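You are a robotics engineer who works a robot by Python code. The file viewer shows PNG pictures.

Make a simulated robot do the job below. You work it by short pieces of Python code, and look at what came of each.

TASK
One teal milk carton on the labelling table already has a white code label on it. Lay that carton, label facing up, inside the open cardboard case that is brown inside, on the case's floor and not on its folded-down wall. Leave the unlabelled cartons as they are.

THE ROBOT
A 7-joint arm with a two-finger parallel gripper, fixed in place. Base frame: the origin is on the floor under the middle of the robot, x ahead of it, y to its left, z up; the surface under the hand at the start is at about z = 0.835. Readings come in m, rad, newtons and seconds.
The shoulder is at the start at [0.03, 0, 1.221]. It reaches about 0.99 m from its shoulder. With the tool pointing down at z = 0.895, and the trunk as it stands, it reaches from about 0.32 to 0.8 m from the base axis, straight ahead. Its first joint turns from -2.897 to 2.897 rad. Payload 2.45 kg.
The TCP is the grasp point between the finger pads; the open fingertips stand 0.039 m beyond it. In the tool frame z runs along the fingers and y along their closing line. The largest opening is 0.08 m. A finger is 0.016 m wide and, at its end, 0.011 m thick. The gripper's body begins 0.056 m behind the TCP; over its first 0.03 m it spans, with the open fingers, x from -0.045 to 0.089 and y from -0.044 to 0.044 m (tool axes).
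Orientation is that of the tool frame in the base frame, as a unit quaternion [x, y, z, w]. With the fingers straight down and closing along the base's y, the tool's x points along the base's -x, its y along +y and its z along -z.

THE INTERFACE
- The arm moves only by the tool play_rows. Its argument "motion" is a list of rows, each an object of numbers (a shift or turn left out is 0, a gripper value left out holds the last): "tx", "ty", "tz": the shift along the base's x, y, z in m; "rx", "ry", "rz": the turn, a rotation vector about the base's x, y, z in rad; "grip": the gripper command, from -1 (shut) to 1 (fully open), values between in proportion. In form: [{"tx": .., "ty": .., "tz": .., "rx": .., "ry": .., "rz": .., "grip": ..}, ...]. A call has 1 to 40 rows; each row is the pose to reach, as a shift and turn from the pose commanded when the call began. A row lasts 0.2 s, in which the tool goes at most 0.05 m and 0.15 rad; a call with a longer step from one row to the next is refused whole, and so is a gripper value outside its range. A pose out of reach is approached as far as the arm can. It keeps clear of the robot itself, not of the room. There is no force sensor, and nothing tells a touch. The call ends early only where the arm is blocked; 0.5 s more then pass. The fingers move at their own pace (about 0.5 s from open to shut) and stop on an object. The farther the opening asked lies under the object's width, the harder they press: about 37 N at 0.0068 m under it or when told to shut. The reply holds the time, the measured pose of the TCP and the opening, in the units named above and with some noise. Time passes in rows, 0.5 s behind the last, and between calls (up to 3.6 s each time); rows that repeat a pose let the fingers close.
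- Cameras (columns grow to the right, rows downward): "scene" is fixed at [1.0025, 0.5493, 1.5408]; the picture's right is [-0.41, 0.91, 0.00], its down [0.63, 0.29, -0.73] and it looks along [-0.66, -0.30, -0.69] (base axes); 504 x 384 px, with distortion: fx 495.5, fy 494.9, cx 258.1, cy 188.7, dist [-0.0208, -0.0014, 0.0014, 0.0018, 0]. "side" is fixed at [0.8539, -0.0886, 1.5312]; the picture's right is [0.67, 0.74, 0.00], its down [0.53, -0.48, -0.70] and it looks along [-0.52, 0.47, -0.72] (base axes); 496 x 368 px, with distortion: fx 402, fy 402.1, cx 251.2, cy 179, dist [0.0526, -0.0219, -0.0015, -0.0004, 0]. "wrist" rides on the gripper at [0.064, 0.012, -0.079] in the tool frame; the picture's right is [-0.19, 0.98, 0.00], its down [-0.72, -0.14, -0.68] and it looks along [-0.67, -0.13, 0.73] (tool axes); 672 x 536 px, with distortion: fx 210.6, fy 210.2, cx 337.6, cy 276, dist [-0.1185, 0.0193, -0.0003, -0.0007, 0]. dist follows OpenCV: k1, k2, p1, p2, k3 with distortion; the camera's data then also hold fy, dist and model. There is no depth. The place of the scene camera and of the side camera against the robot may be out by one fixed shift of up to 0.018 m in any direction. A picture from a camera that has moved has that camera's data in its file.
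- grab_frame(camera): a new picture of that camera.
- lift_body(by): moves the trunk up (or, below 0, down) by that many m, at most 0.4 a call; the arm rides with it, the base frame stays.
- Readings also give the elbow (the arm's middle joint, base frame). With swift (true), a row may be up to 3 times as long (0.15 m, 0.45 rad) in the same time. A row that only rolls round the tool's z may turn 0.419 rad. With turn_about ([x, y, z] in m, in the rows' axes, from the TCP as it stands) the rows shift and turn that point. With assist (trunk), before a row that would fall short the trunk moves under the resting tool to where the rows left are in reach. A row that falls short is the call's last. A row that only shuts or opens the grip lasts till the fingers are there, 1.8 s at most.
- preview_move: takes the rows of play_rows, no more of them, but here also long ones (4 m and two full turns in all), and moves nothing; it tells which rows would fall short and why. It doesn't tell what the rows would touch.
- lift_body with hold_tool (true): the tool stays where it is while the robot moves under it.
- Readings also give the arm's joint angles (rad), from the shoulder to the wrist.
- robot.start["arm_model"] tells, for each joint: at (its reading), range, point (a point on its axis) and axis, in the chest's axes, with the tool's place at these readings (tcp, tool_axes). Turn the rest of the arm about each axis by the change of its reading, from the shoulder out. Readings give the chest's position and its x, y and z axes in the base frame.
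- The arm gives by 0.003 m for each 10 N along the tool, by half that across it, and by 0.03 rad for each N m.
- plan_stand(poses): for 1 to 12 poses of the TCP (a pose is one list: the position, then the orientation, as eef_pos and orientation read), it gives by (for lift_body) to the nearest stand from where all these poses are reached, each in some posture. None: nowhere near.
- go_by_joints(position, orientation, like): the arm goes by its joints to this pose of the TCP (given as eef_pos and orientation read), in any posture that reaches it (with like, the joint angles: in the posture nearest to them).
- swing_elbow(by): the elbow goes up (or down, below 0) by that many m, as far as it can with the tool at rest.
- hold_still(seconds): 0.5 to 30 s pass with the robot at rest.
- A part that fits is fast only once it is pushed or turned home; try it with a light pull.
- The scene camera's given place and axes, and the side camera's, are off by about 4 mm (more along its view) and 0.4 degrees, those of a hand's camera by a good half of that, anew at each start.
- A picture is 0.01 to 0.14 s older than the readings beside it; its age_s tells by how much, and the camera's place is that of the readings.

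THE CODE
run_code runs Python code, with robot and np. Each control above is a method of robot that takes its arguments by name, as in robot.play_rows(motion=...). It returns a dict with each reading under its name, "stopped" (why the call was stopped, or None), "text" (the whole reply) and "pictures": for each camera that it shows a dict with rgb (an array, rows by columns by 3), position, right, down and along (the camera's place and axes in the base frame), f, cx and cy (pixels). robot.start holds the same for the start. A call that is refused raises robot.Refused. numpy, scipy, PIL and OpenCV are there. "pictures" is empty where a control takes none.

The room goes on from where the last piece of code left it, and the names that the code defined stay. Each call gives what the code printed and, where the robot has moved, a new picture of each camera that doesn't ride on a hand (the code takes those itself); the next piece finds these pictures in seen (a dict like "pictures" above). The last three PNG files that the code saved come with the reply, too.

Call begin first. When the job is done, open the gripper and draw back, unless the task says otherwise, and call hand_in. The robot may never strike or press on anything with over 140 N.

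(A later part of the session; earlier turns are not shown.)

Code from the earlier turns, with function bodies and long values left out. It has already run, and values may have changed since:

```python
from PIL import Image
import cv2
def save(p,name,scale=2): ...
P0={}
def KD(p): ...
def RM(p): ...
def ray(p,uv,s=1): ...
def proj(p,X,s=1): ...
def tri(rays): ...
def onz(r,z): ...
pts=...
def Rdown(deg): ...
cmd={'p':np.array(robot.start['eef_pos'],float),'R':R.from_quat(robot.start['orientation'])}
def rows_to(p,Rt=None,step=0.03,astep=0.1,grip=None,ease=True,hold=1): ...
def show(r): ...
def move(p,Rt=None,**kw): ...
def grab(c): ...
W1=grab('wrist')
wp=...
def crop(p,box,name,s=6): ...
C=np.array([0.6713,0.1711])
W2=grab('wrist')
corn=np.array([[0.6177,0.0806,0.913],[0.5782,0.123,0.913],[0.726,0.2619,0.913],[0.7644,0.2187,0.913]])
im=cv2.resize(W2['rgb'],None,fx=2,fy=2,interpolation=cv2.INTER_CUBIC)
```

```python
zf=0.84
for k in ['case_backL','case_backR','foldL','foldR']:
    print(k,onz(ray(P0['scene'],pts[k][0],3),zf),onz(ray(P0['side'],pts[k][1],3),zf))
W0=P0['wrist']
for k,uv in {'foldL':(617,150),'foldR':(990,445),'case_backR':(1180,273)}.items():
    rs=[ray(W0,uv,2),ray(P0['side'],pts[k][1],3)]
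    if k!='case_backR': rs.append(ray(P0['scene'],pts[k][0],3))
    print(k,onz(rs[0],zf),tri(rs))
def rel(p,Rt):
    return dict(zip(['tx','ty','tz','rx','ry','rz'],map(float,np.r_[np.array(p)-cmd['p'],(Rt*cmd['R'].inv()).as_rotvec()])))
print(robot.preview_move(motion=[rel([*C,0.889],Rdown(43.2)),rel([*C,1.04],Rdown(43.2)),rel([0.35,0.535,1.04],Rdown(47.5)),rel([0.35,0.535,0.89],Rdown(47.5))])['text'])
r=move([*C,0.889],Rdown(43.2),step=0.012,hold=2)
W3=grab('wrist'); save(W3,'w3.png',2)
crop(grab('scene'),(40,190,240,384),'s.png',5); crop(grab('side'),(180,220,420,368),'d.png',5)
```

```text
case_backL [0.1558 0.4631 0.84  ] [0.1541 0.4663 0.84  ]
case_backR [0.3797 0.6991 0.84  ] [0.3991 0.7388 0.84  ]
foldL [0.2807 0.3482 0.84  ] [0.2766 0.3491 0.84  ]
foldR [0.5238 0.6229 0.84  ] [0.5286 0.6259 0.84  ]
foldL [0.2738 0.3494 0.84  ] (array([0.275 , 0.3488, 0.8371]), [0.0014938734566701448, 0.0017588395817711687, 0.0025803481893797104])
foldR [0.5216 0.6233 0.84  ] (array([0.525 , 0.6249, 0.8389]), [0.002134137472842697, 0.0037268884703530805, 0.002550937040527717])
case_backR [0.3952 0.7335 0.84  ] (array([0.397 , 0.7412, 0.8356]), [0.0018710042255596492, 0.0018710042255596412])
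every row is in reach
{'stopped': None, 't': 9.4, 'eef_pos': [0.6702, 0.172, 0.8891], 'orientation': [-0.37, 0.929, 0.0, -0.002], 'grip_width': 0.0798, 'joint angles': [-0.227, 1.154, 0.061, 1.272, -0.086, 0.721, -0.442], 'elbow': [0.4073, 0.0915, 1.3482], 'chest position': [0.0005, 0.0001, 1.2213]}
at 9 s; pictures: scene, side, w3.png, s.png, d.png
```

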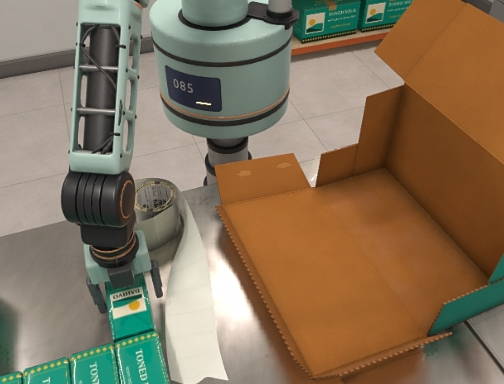

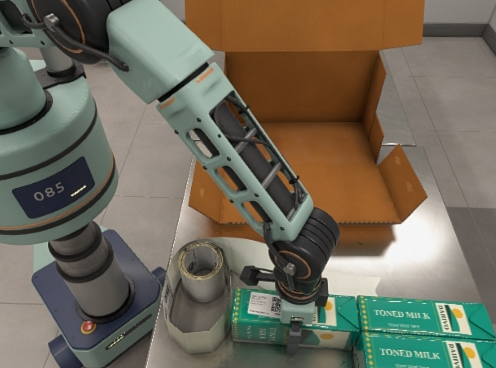

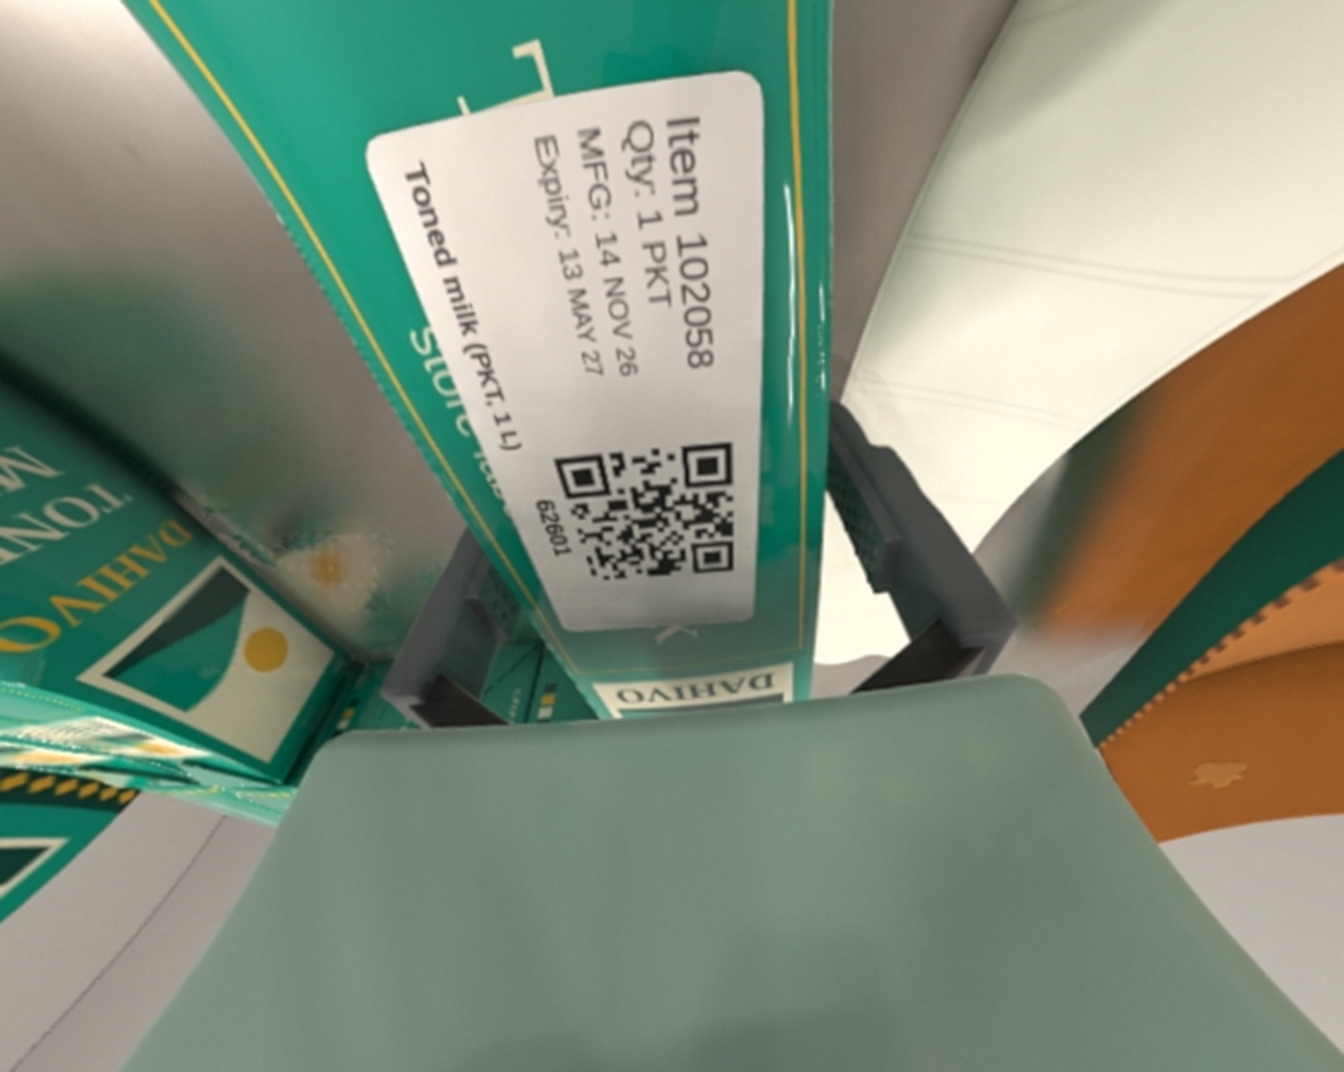

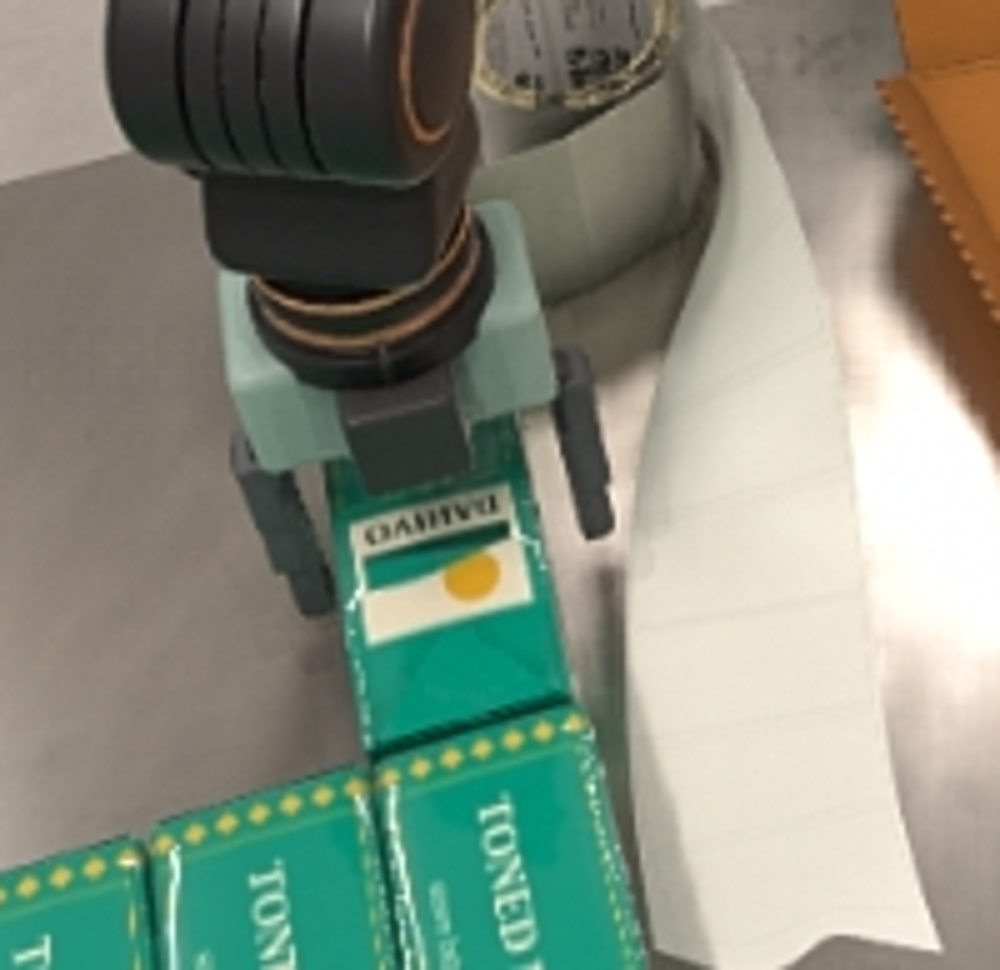

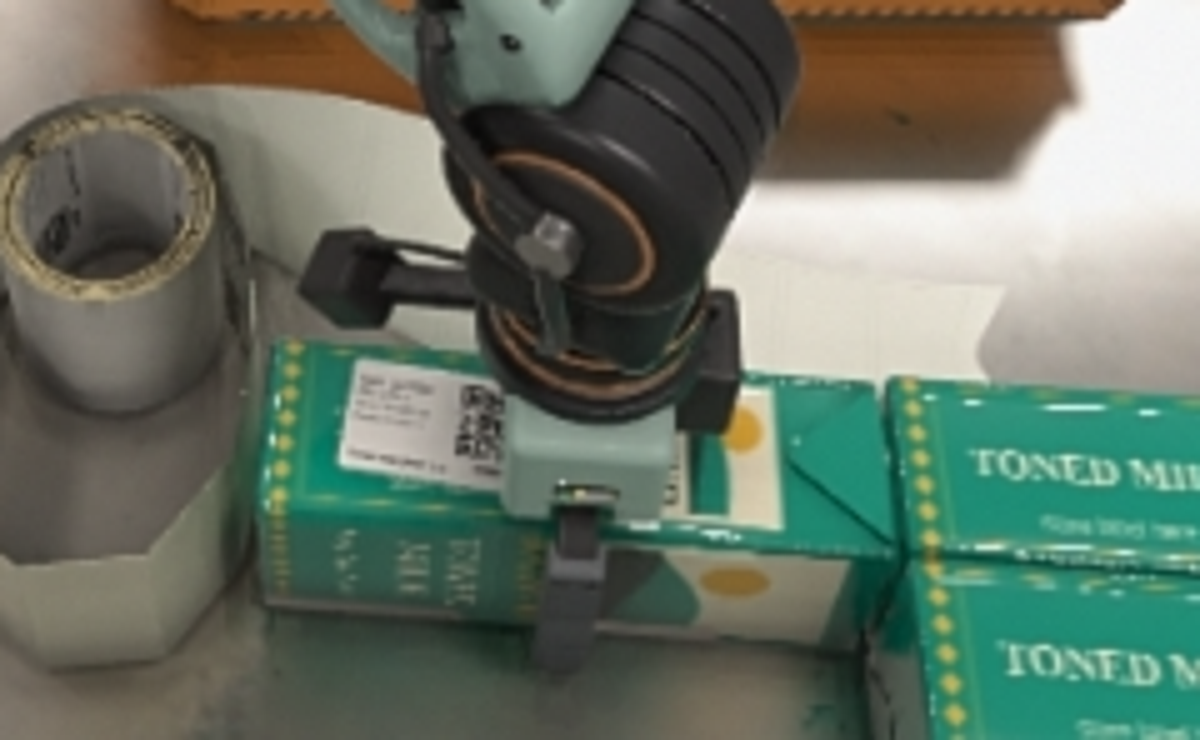

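```python
def g(w): return w/0.04-1
r=robot.play_rows(motion=[{'grip':g(0.066)}]); show(r)
r=robot.play_rows(motion=[{'grip':g(0.051)}]*4); show(r)
W4=grab('wrist'); save(W4,'w4.png',2)
```

```text
{'stopped': None, 't': 10.1, 'eef_pos': [0.6691, 0.1708, 0.889], 'orientation': [-0.369, 0.929, 0.0, -0.002], 'grip_width': 0.066, 'joint angles': [-0.227, 1.152, 0.061, 1.276, -0.086, 0.719, -0.442], 'elbow': [0.4066, 0.0892, 1.3498], 'chest position': [0.0005, 0.0001, 1.2213]}
{'stopped': None, 't': 11.2, 'eef_pos': [0.6693, 0.1705, 0.8889], 'orientation': [-0.369, 0.929, -0.001, -0.002], 'grip_width': 0.0606, 'joint angles': [-0.227, 1.154, 0.059, 1.276, -0.086, 0.719, -0.44], 'elbow': [0.4066, 0.0892, 1.3498], 'chest position': [0.0004, 0.0, 1.2213]}
at 11 s; pictures: scene, side, w4.png
```

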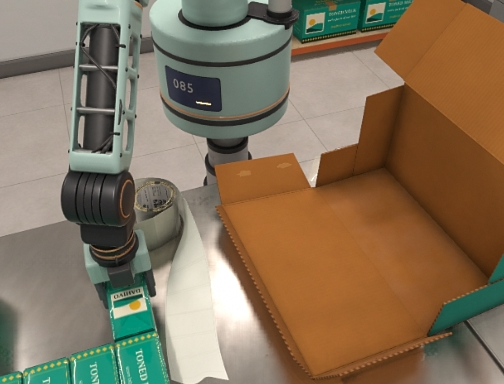

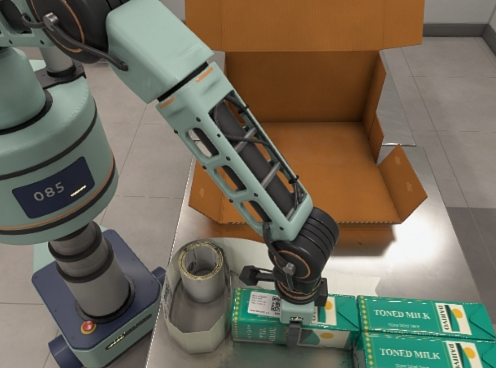

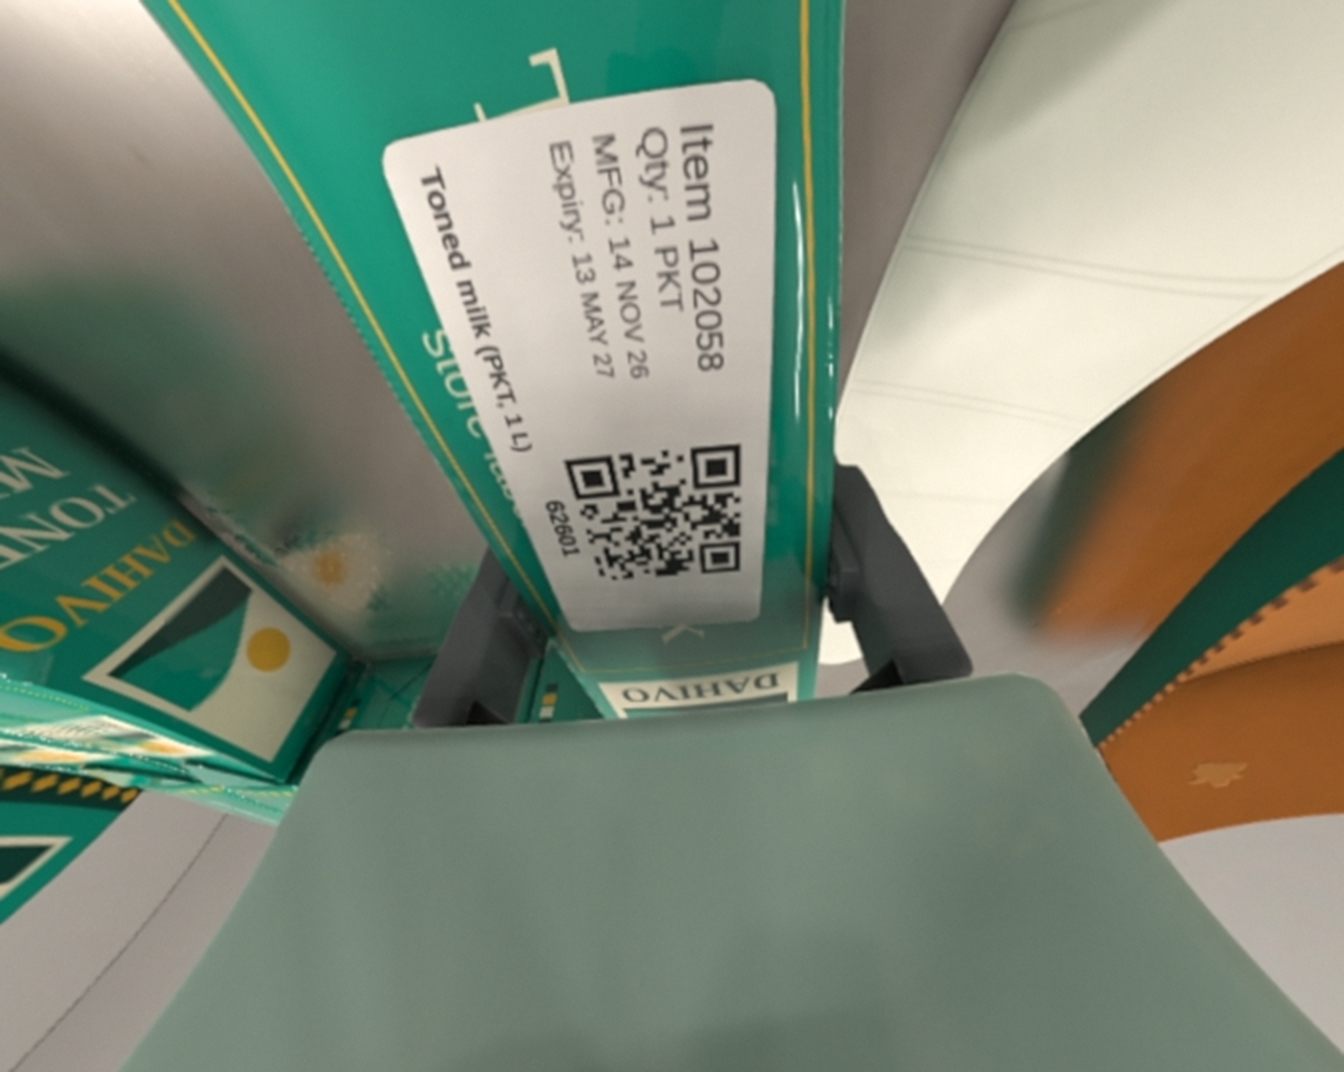

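```python
r=move([*C,0.914],step=0.006,hold=2)
W5=grab('wrist'); save(W5,'w5.png',2)
crop(grab('scene'),(40,190,240,384),'s.png',5); crop(grab('side'),(150,220,496,368),'d.png',4)
```

```text
{'stopped': None, 't': 13.1, 'eef_pos': [0.6704, 0.1733, 0.9129], 'orientation': [-0.37, 0.929, -0.001, -0.002], 'grip_width': 0.0606, 'joint angles': [-0.225, 1.108, 0.065, 1.293, -0.084, 0.745, -0.44], 'elbow': [0.4043, 0.089, 1.3663], 'chest position': [0.0011, 0.0004, 1.2205]}
at 14 s; pictures: scene, side, w5.png, s.png, d.png
```

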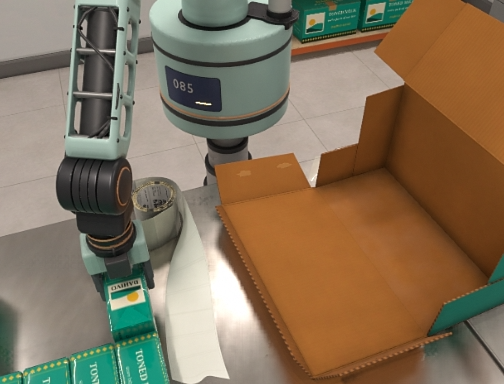

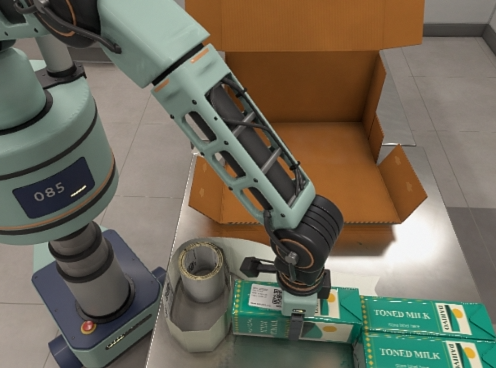

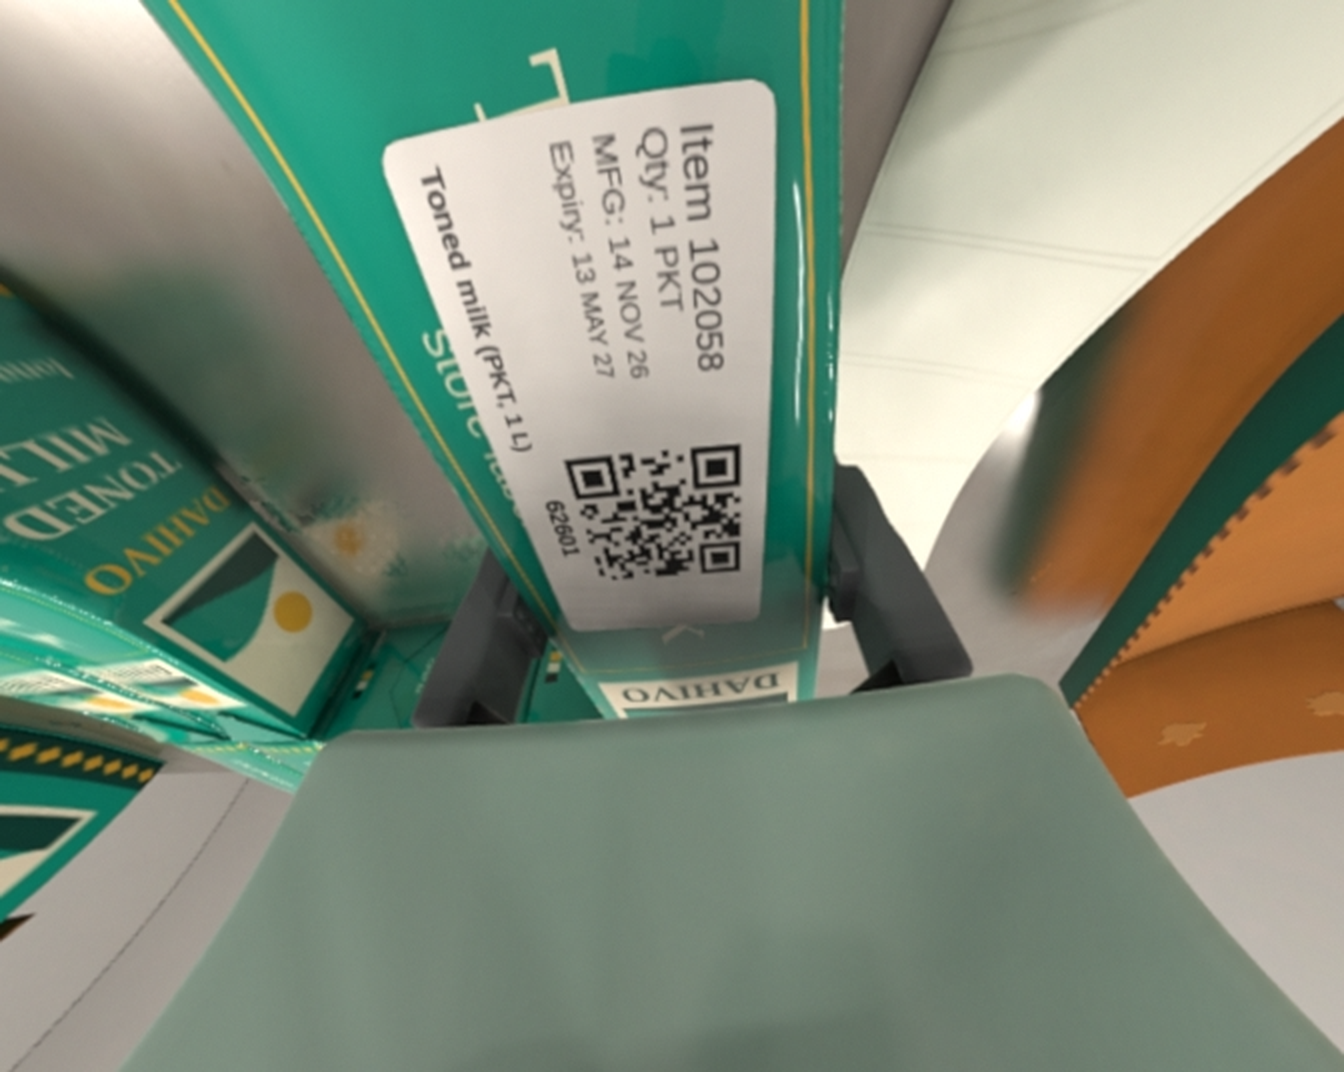

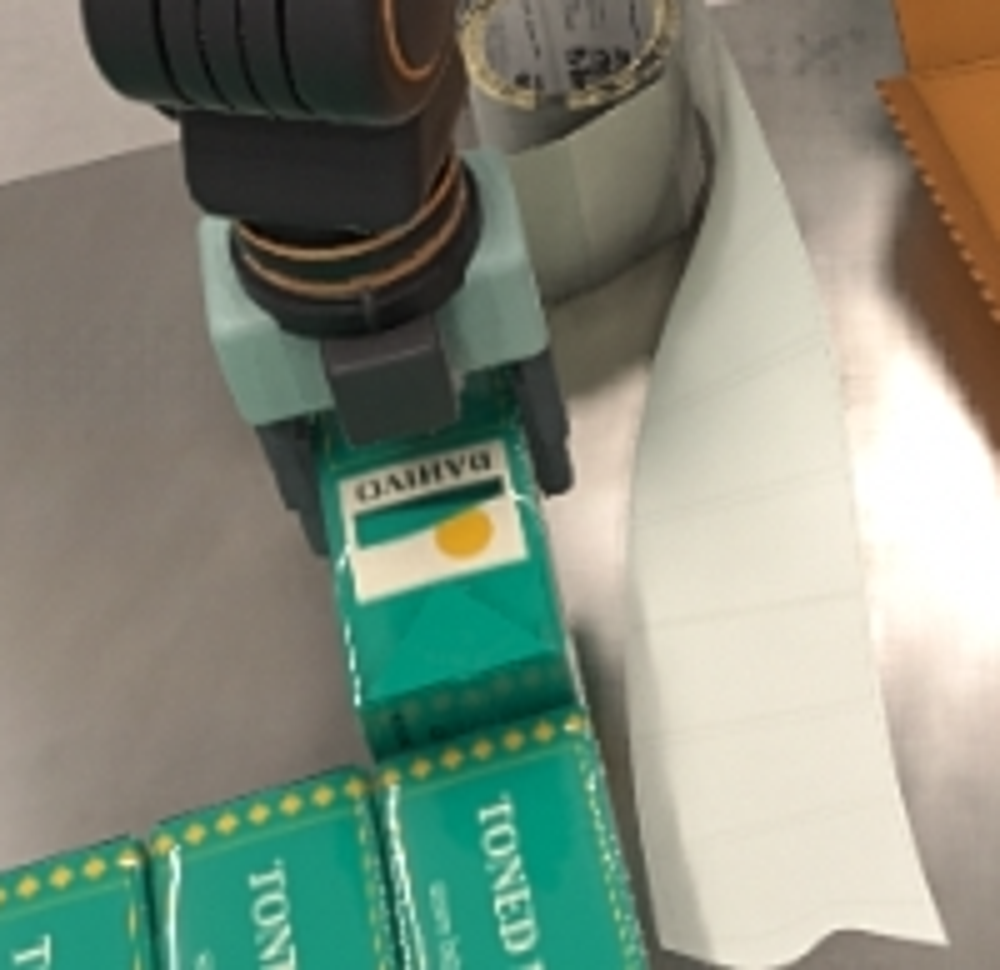

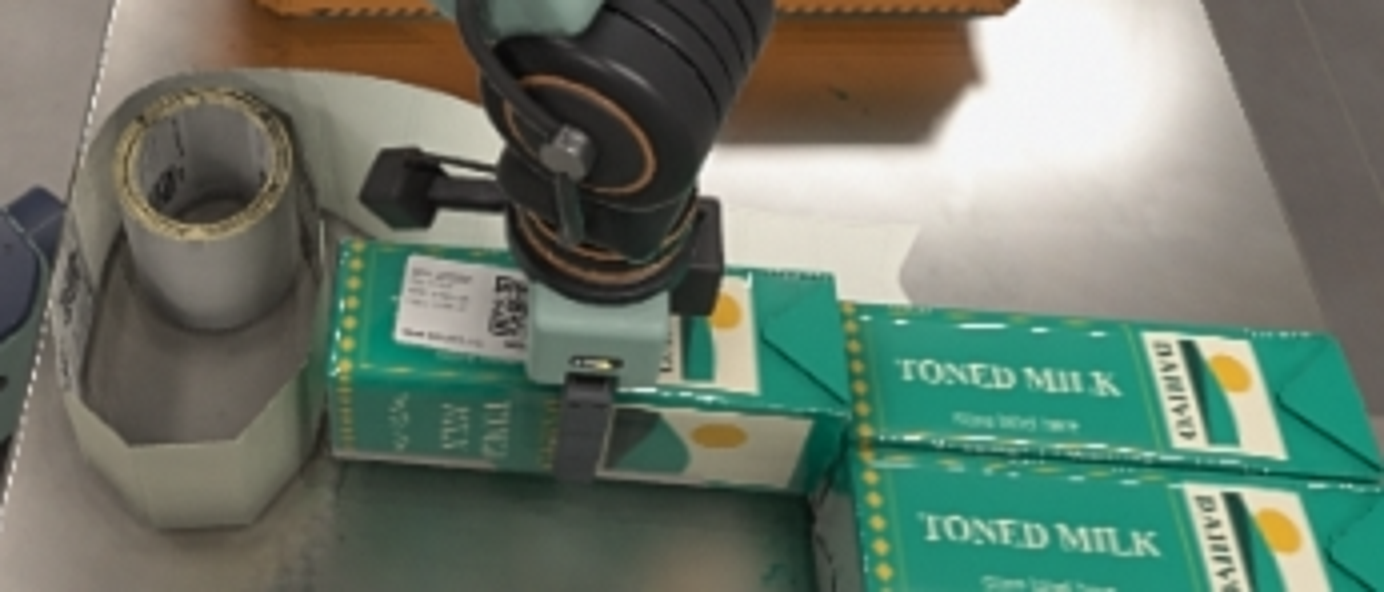

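```python
r=move([*C,0.985],step=0.01,hold=1)
S6=grab('scene');D6=grab('side')
r=move([*C,1.05],step=0.015,hold=1)
W6=grab('wrist'); save(W6,'w6.png',2)
S6=grab('scene');D6=grab('side')
def cmp(a,b,name,s=2):
    A=a['rgb'].astype(float).mean(2);B=b['rgb'].astype(float).mean(2)
    im=np.stack([A,B,B],2).clip(0,255).astype(np.uint8)
    Image.fromarray(im).resize((im.shape[1]*s,im.shape[0]*s),Image.LANCZOS).save(name)
cmp(P0['scene'],S6,'s.png',3);cmp(P0['side'],D6,'d.png',3)
```

```text
{'stopped': None, 't': 16.1, 'eef_pos': [0.6693, 0.172, 0.9844], 'orientation': [-0.37, 0.929, 0.0, 0.0], 'grip_width': 0.0606, 'joint angles': [-0.222, 0.983, 0.072, 1.337, -0.082, 0.826, -0.442], 'elbow': [0.3796, 0.0846, 1.4172], 'chest position': [0.0009, 0.0004, 1.2205]}
{'stopped': None, 't': 18.0, 'eef_pos': [0.671, 0.1728, 1.0515], 'orientation': [-0.37, 0.929, 0.0, 0.0], 'grip_width': 0.0606, 'joint angles': [-0.215, 0.887, 0.08, 1.328, -0.077, 0.929, -0.445], 'elbow': [0.3621, 0.0769, 1.4485], 'chest position': [0.001, 0.0004, 1.2205]}
at 18 s; pictures: scene, side, w6.png, s.png, d.png
```

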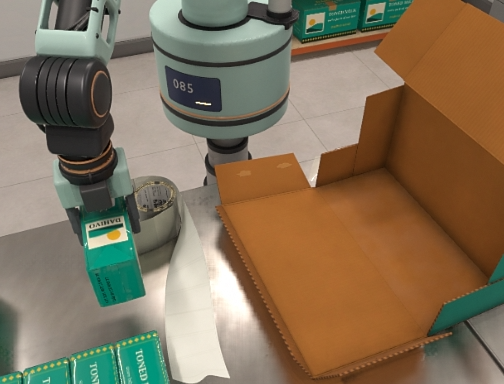

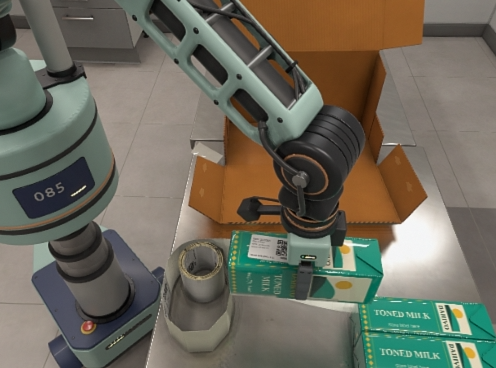

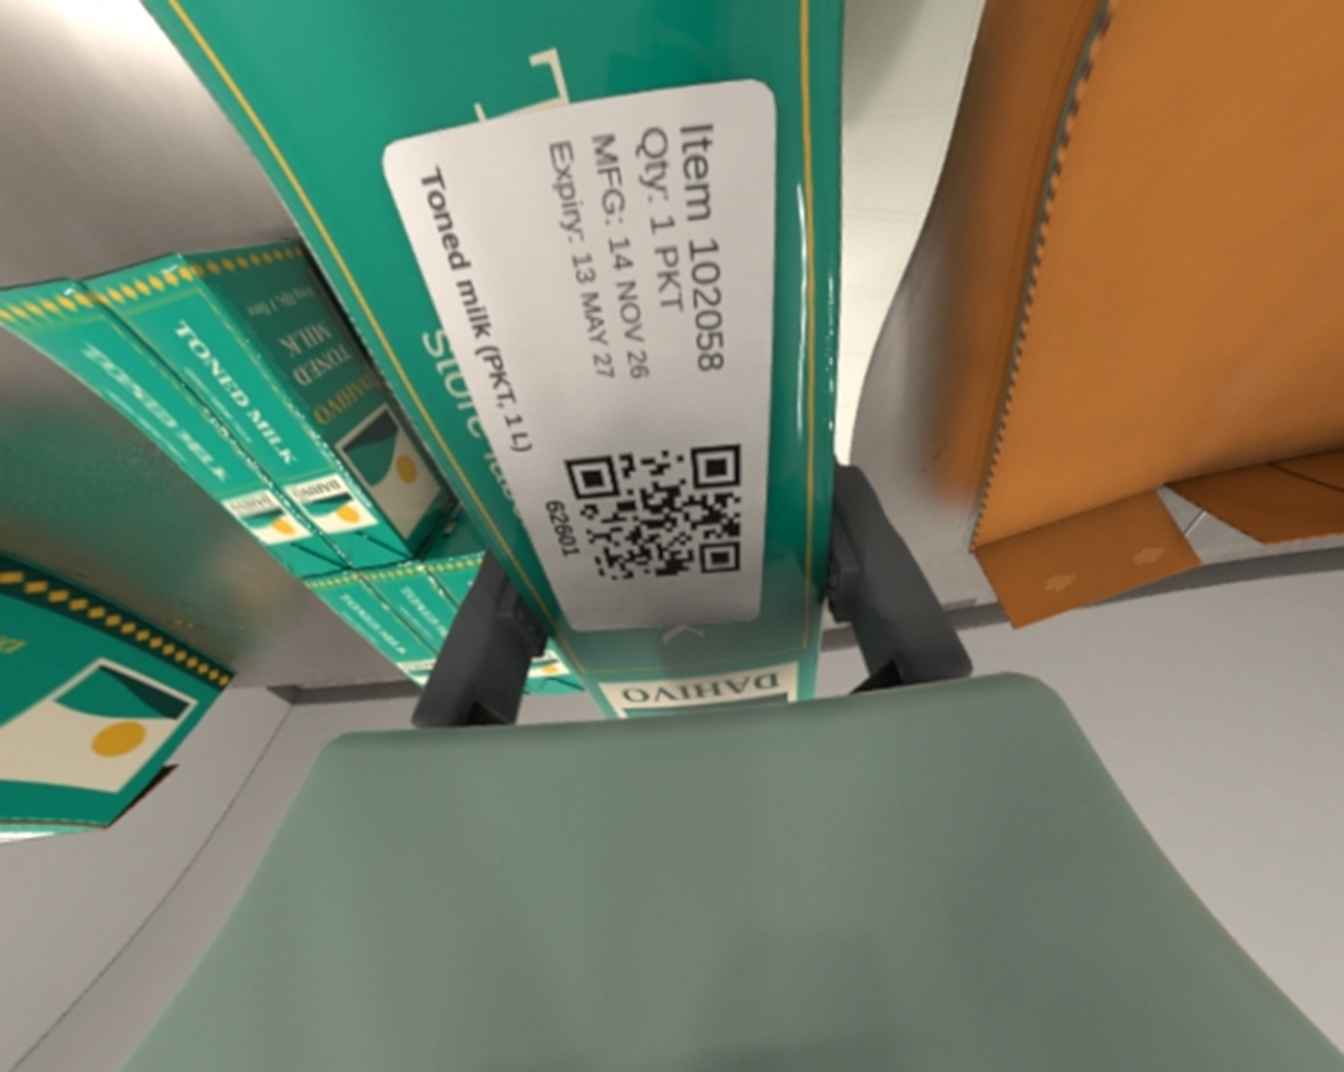

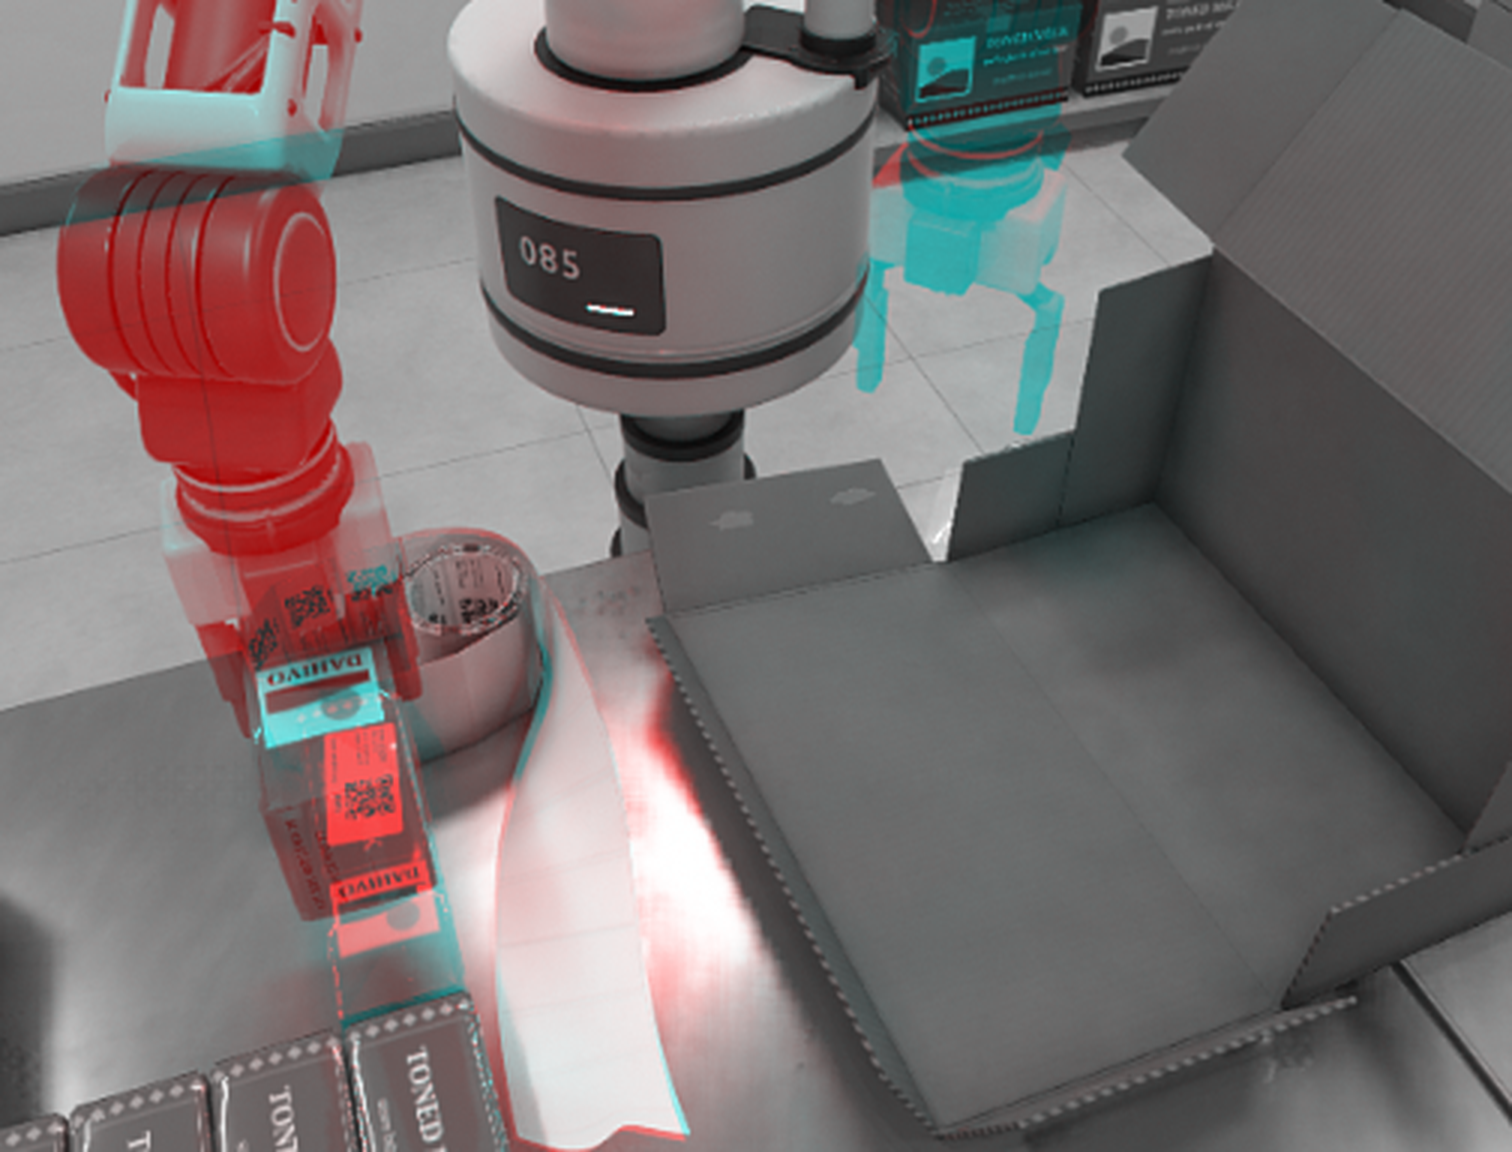

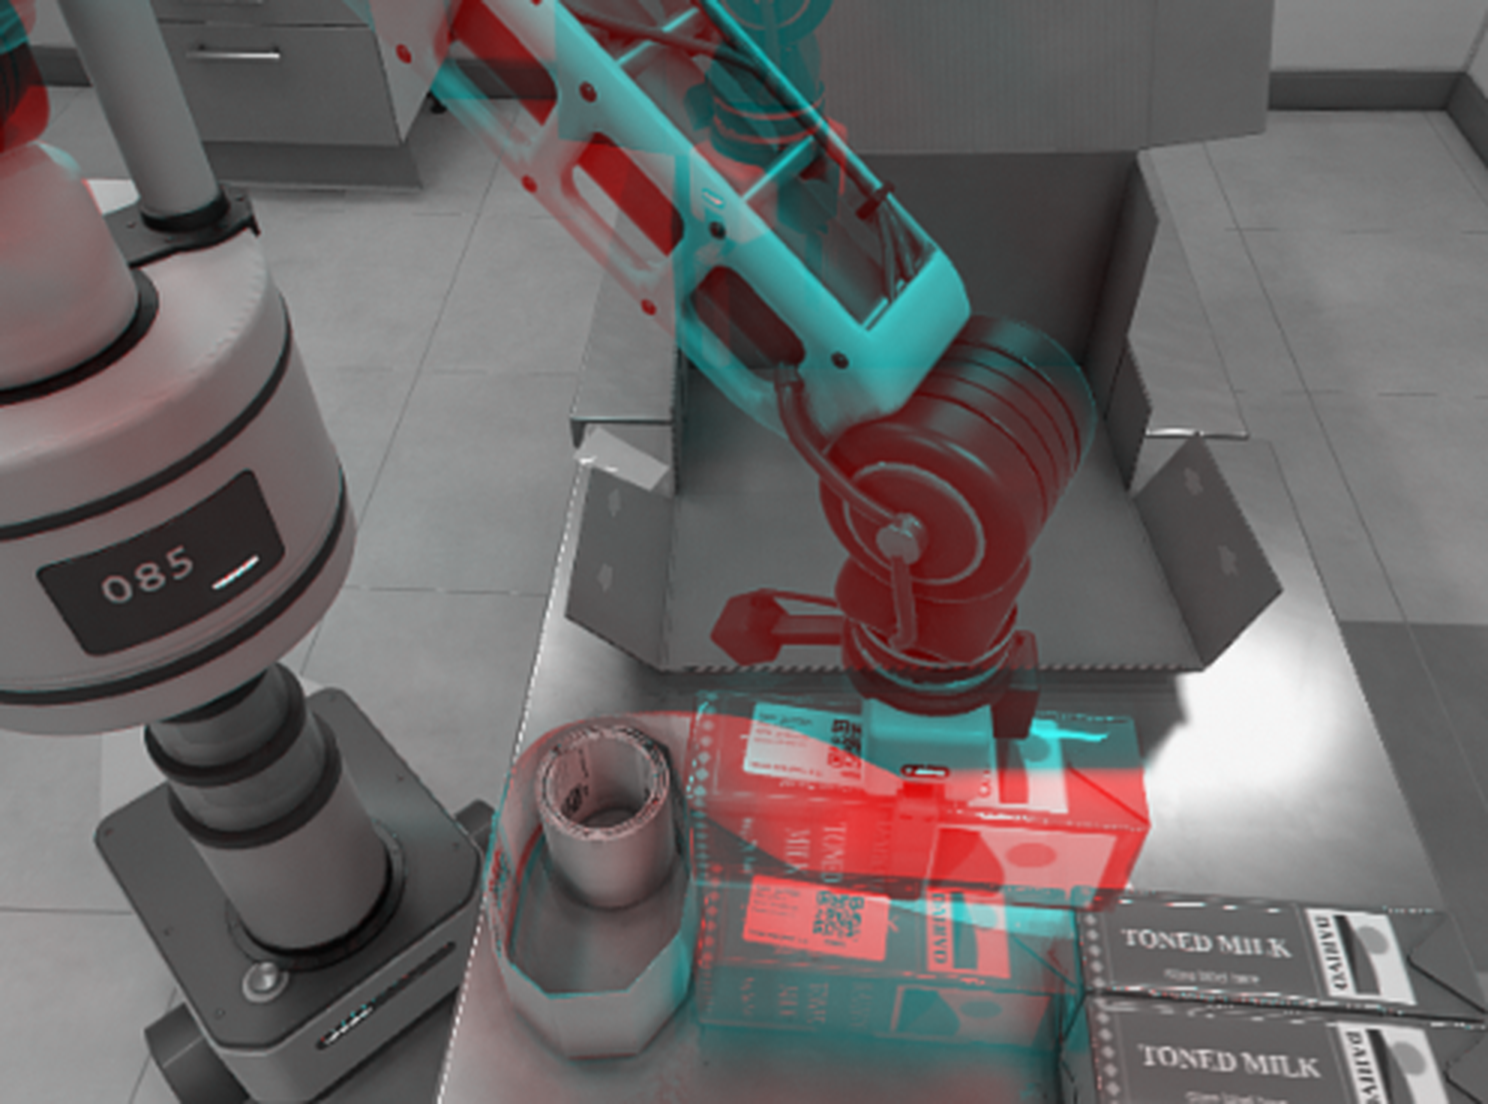

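```python
G=np.array([0.3424,0.539])
rows,_,_=rows_to([*G,1.05],Rdown(48.2),step=0.025)
print(len(rows),robot.preview_move(motion=rows)['text'])
r=move([*G,1.05],Rdown(48.2),step=0.025)
W7=grab('wrist'); save(W7,'w7.png',2)
save(grab('scene'),'s.png',3); save(grab('side'),'d.png',3)
```

```text
31 every row is in reach
{'stopped': None, 't': 24.3, 'eef_pos': [0.34, 0.5409, 1.0503], 'orientation': [-0.407, 0.913, -0.004, 0.0], 'grip_width': 0.0606, 'joint angles': [-0.995, 0.798, 0.084, 1.508, -0.086, 0.841, 0.271], 'elbow': [0.2028, 0.2688, 1.4752], 'chest position': [0.0011, 0.0004, 1.2188]}
at 24 s; pictures: scene, side, w7.png, s.png, d.png
```

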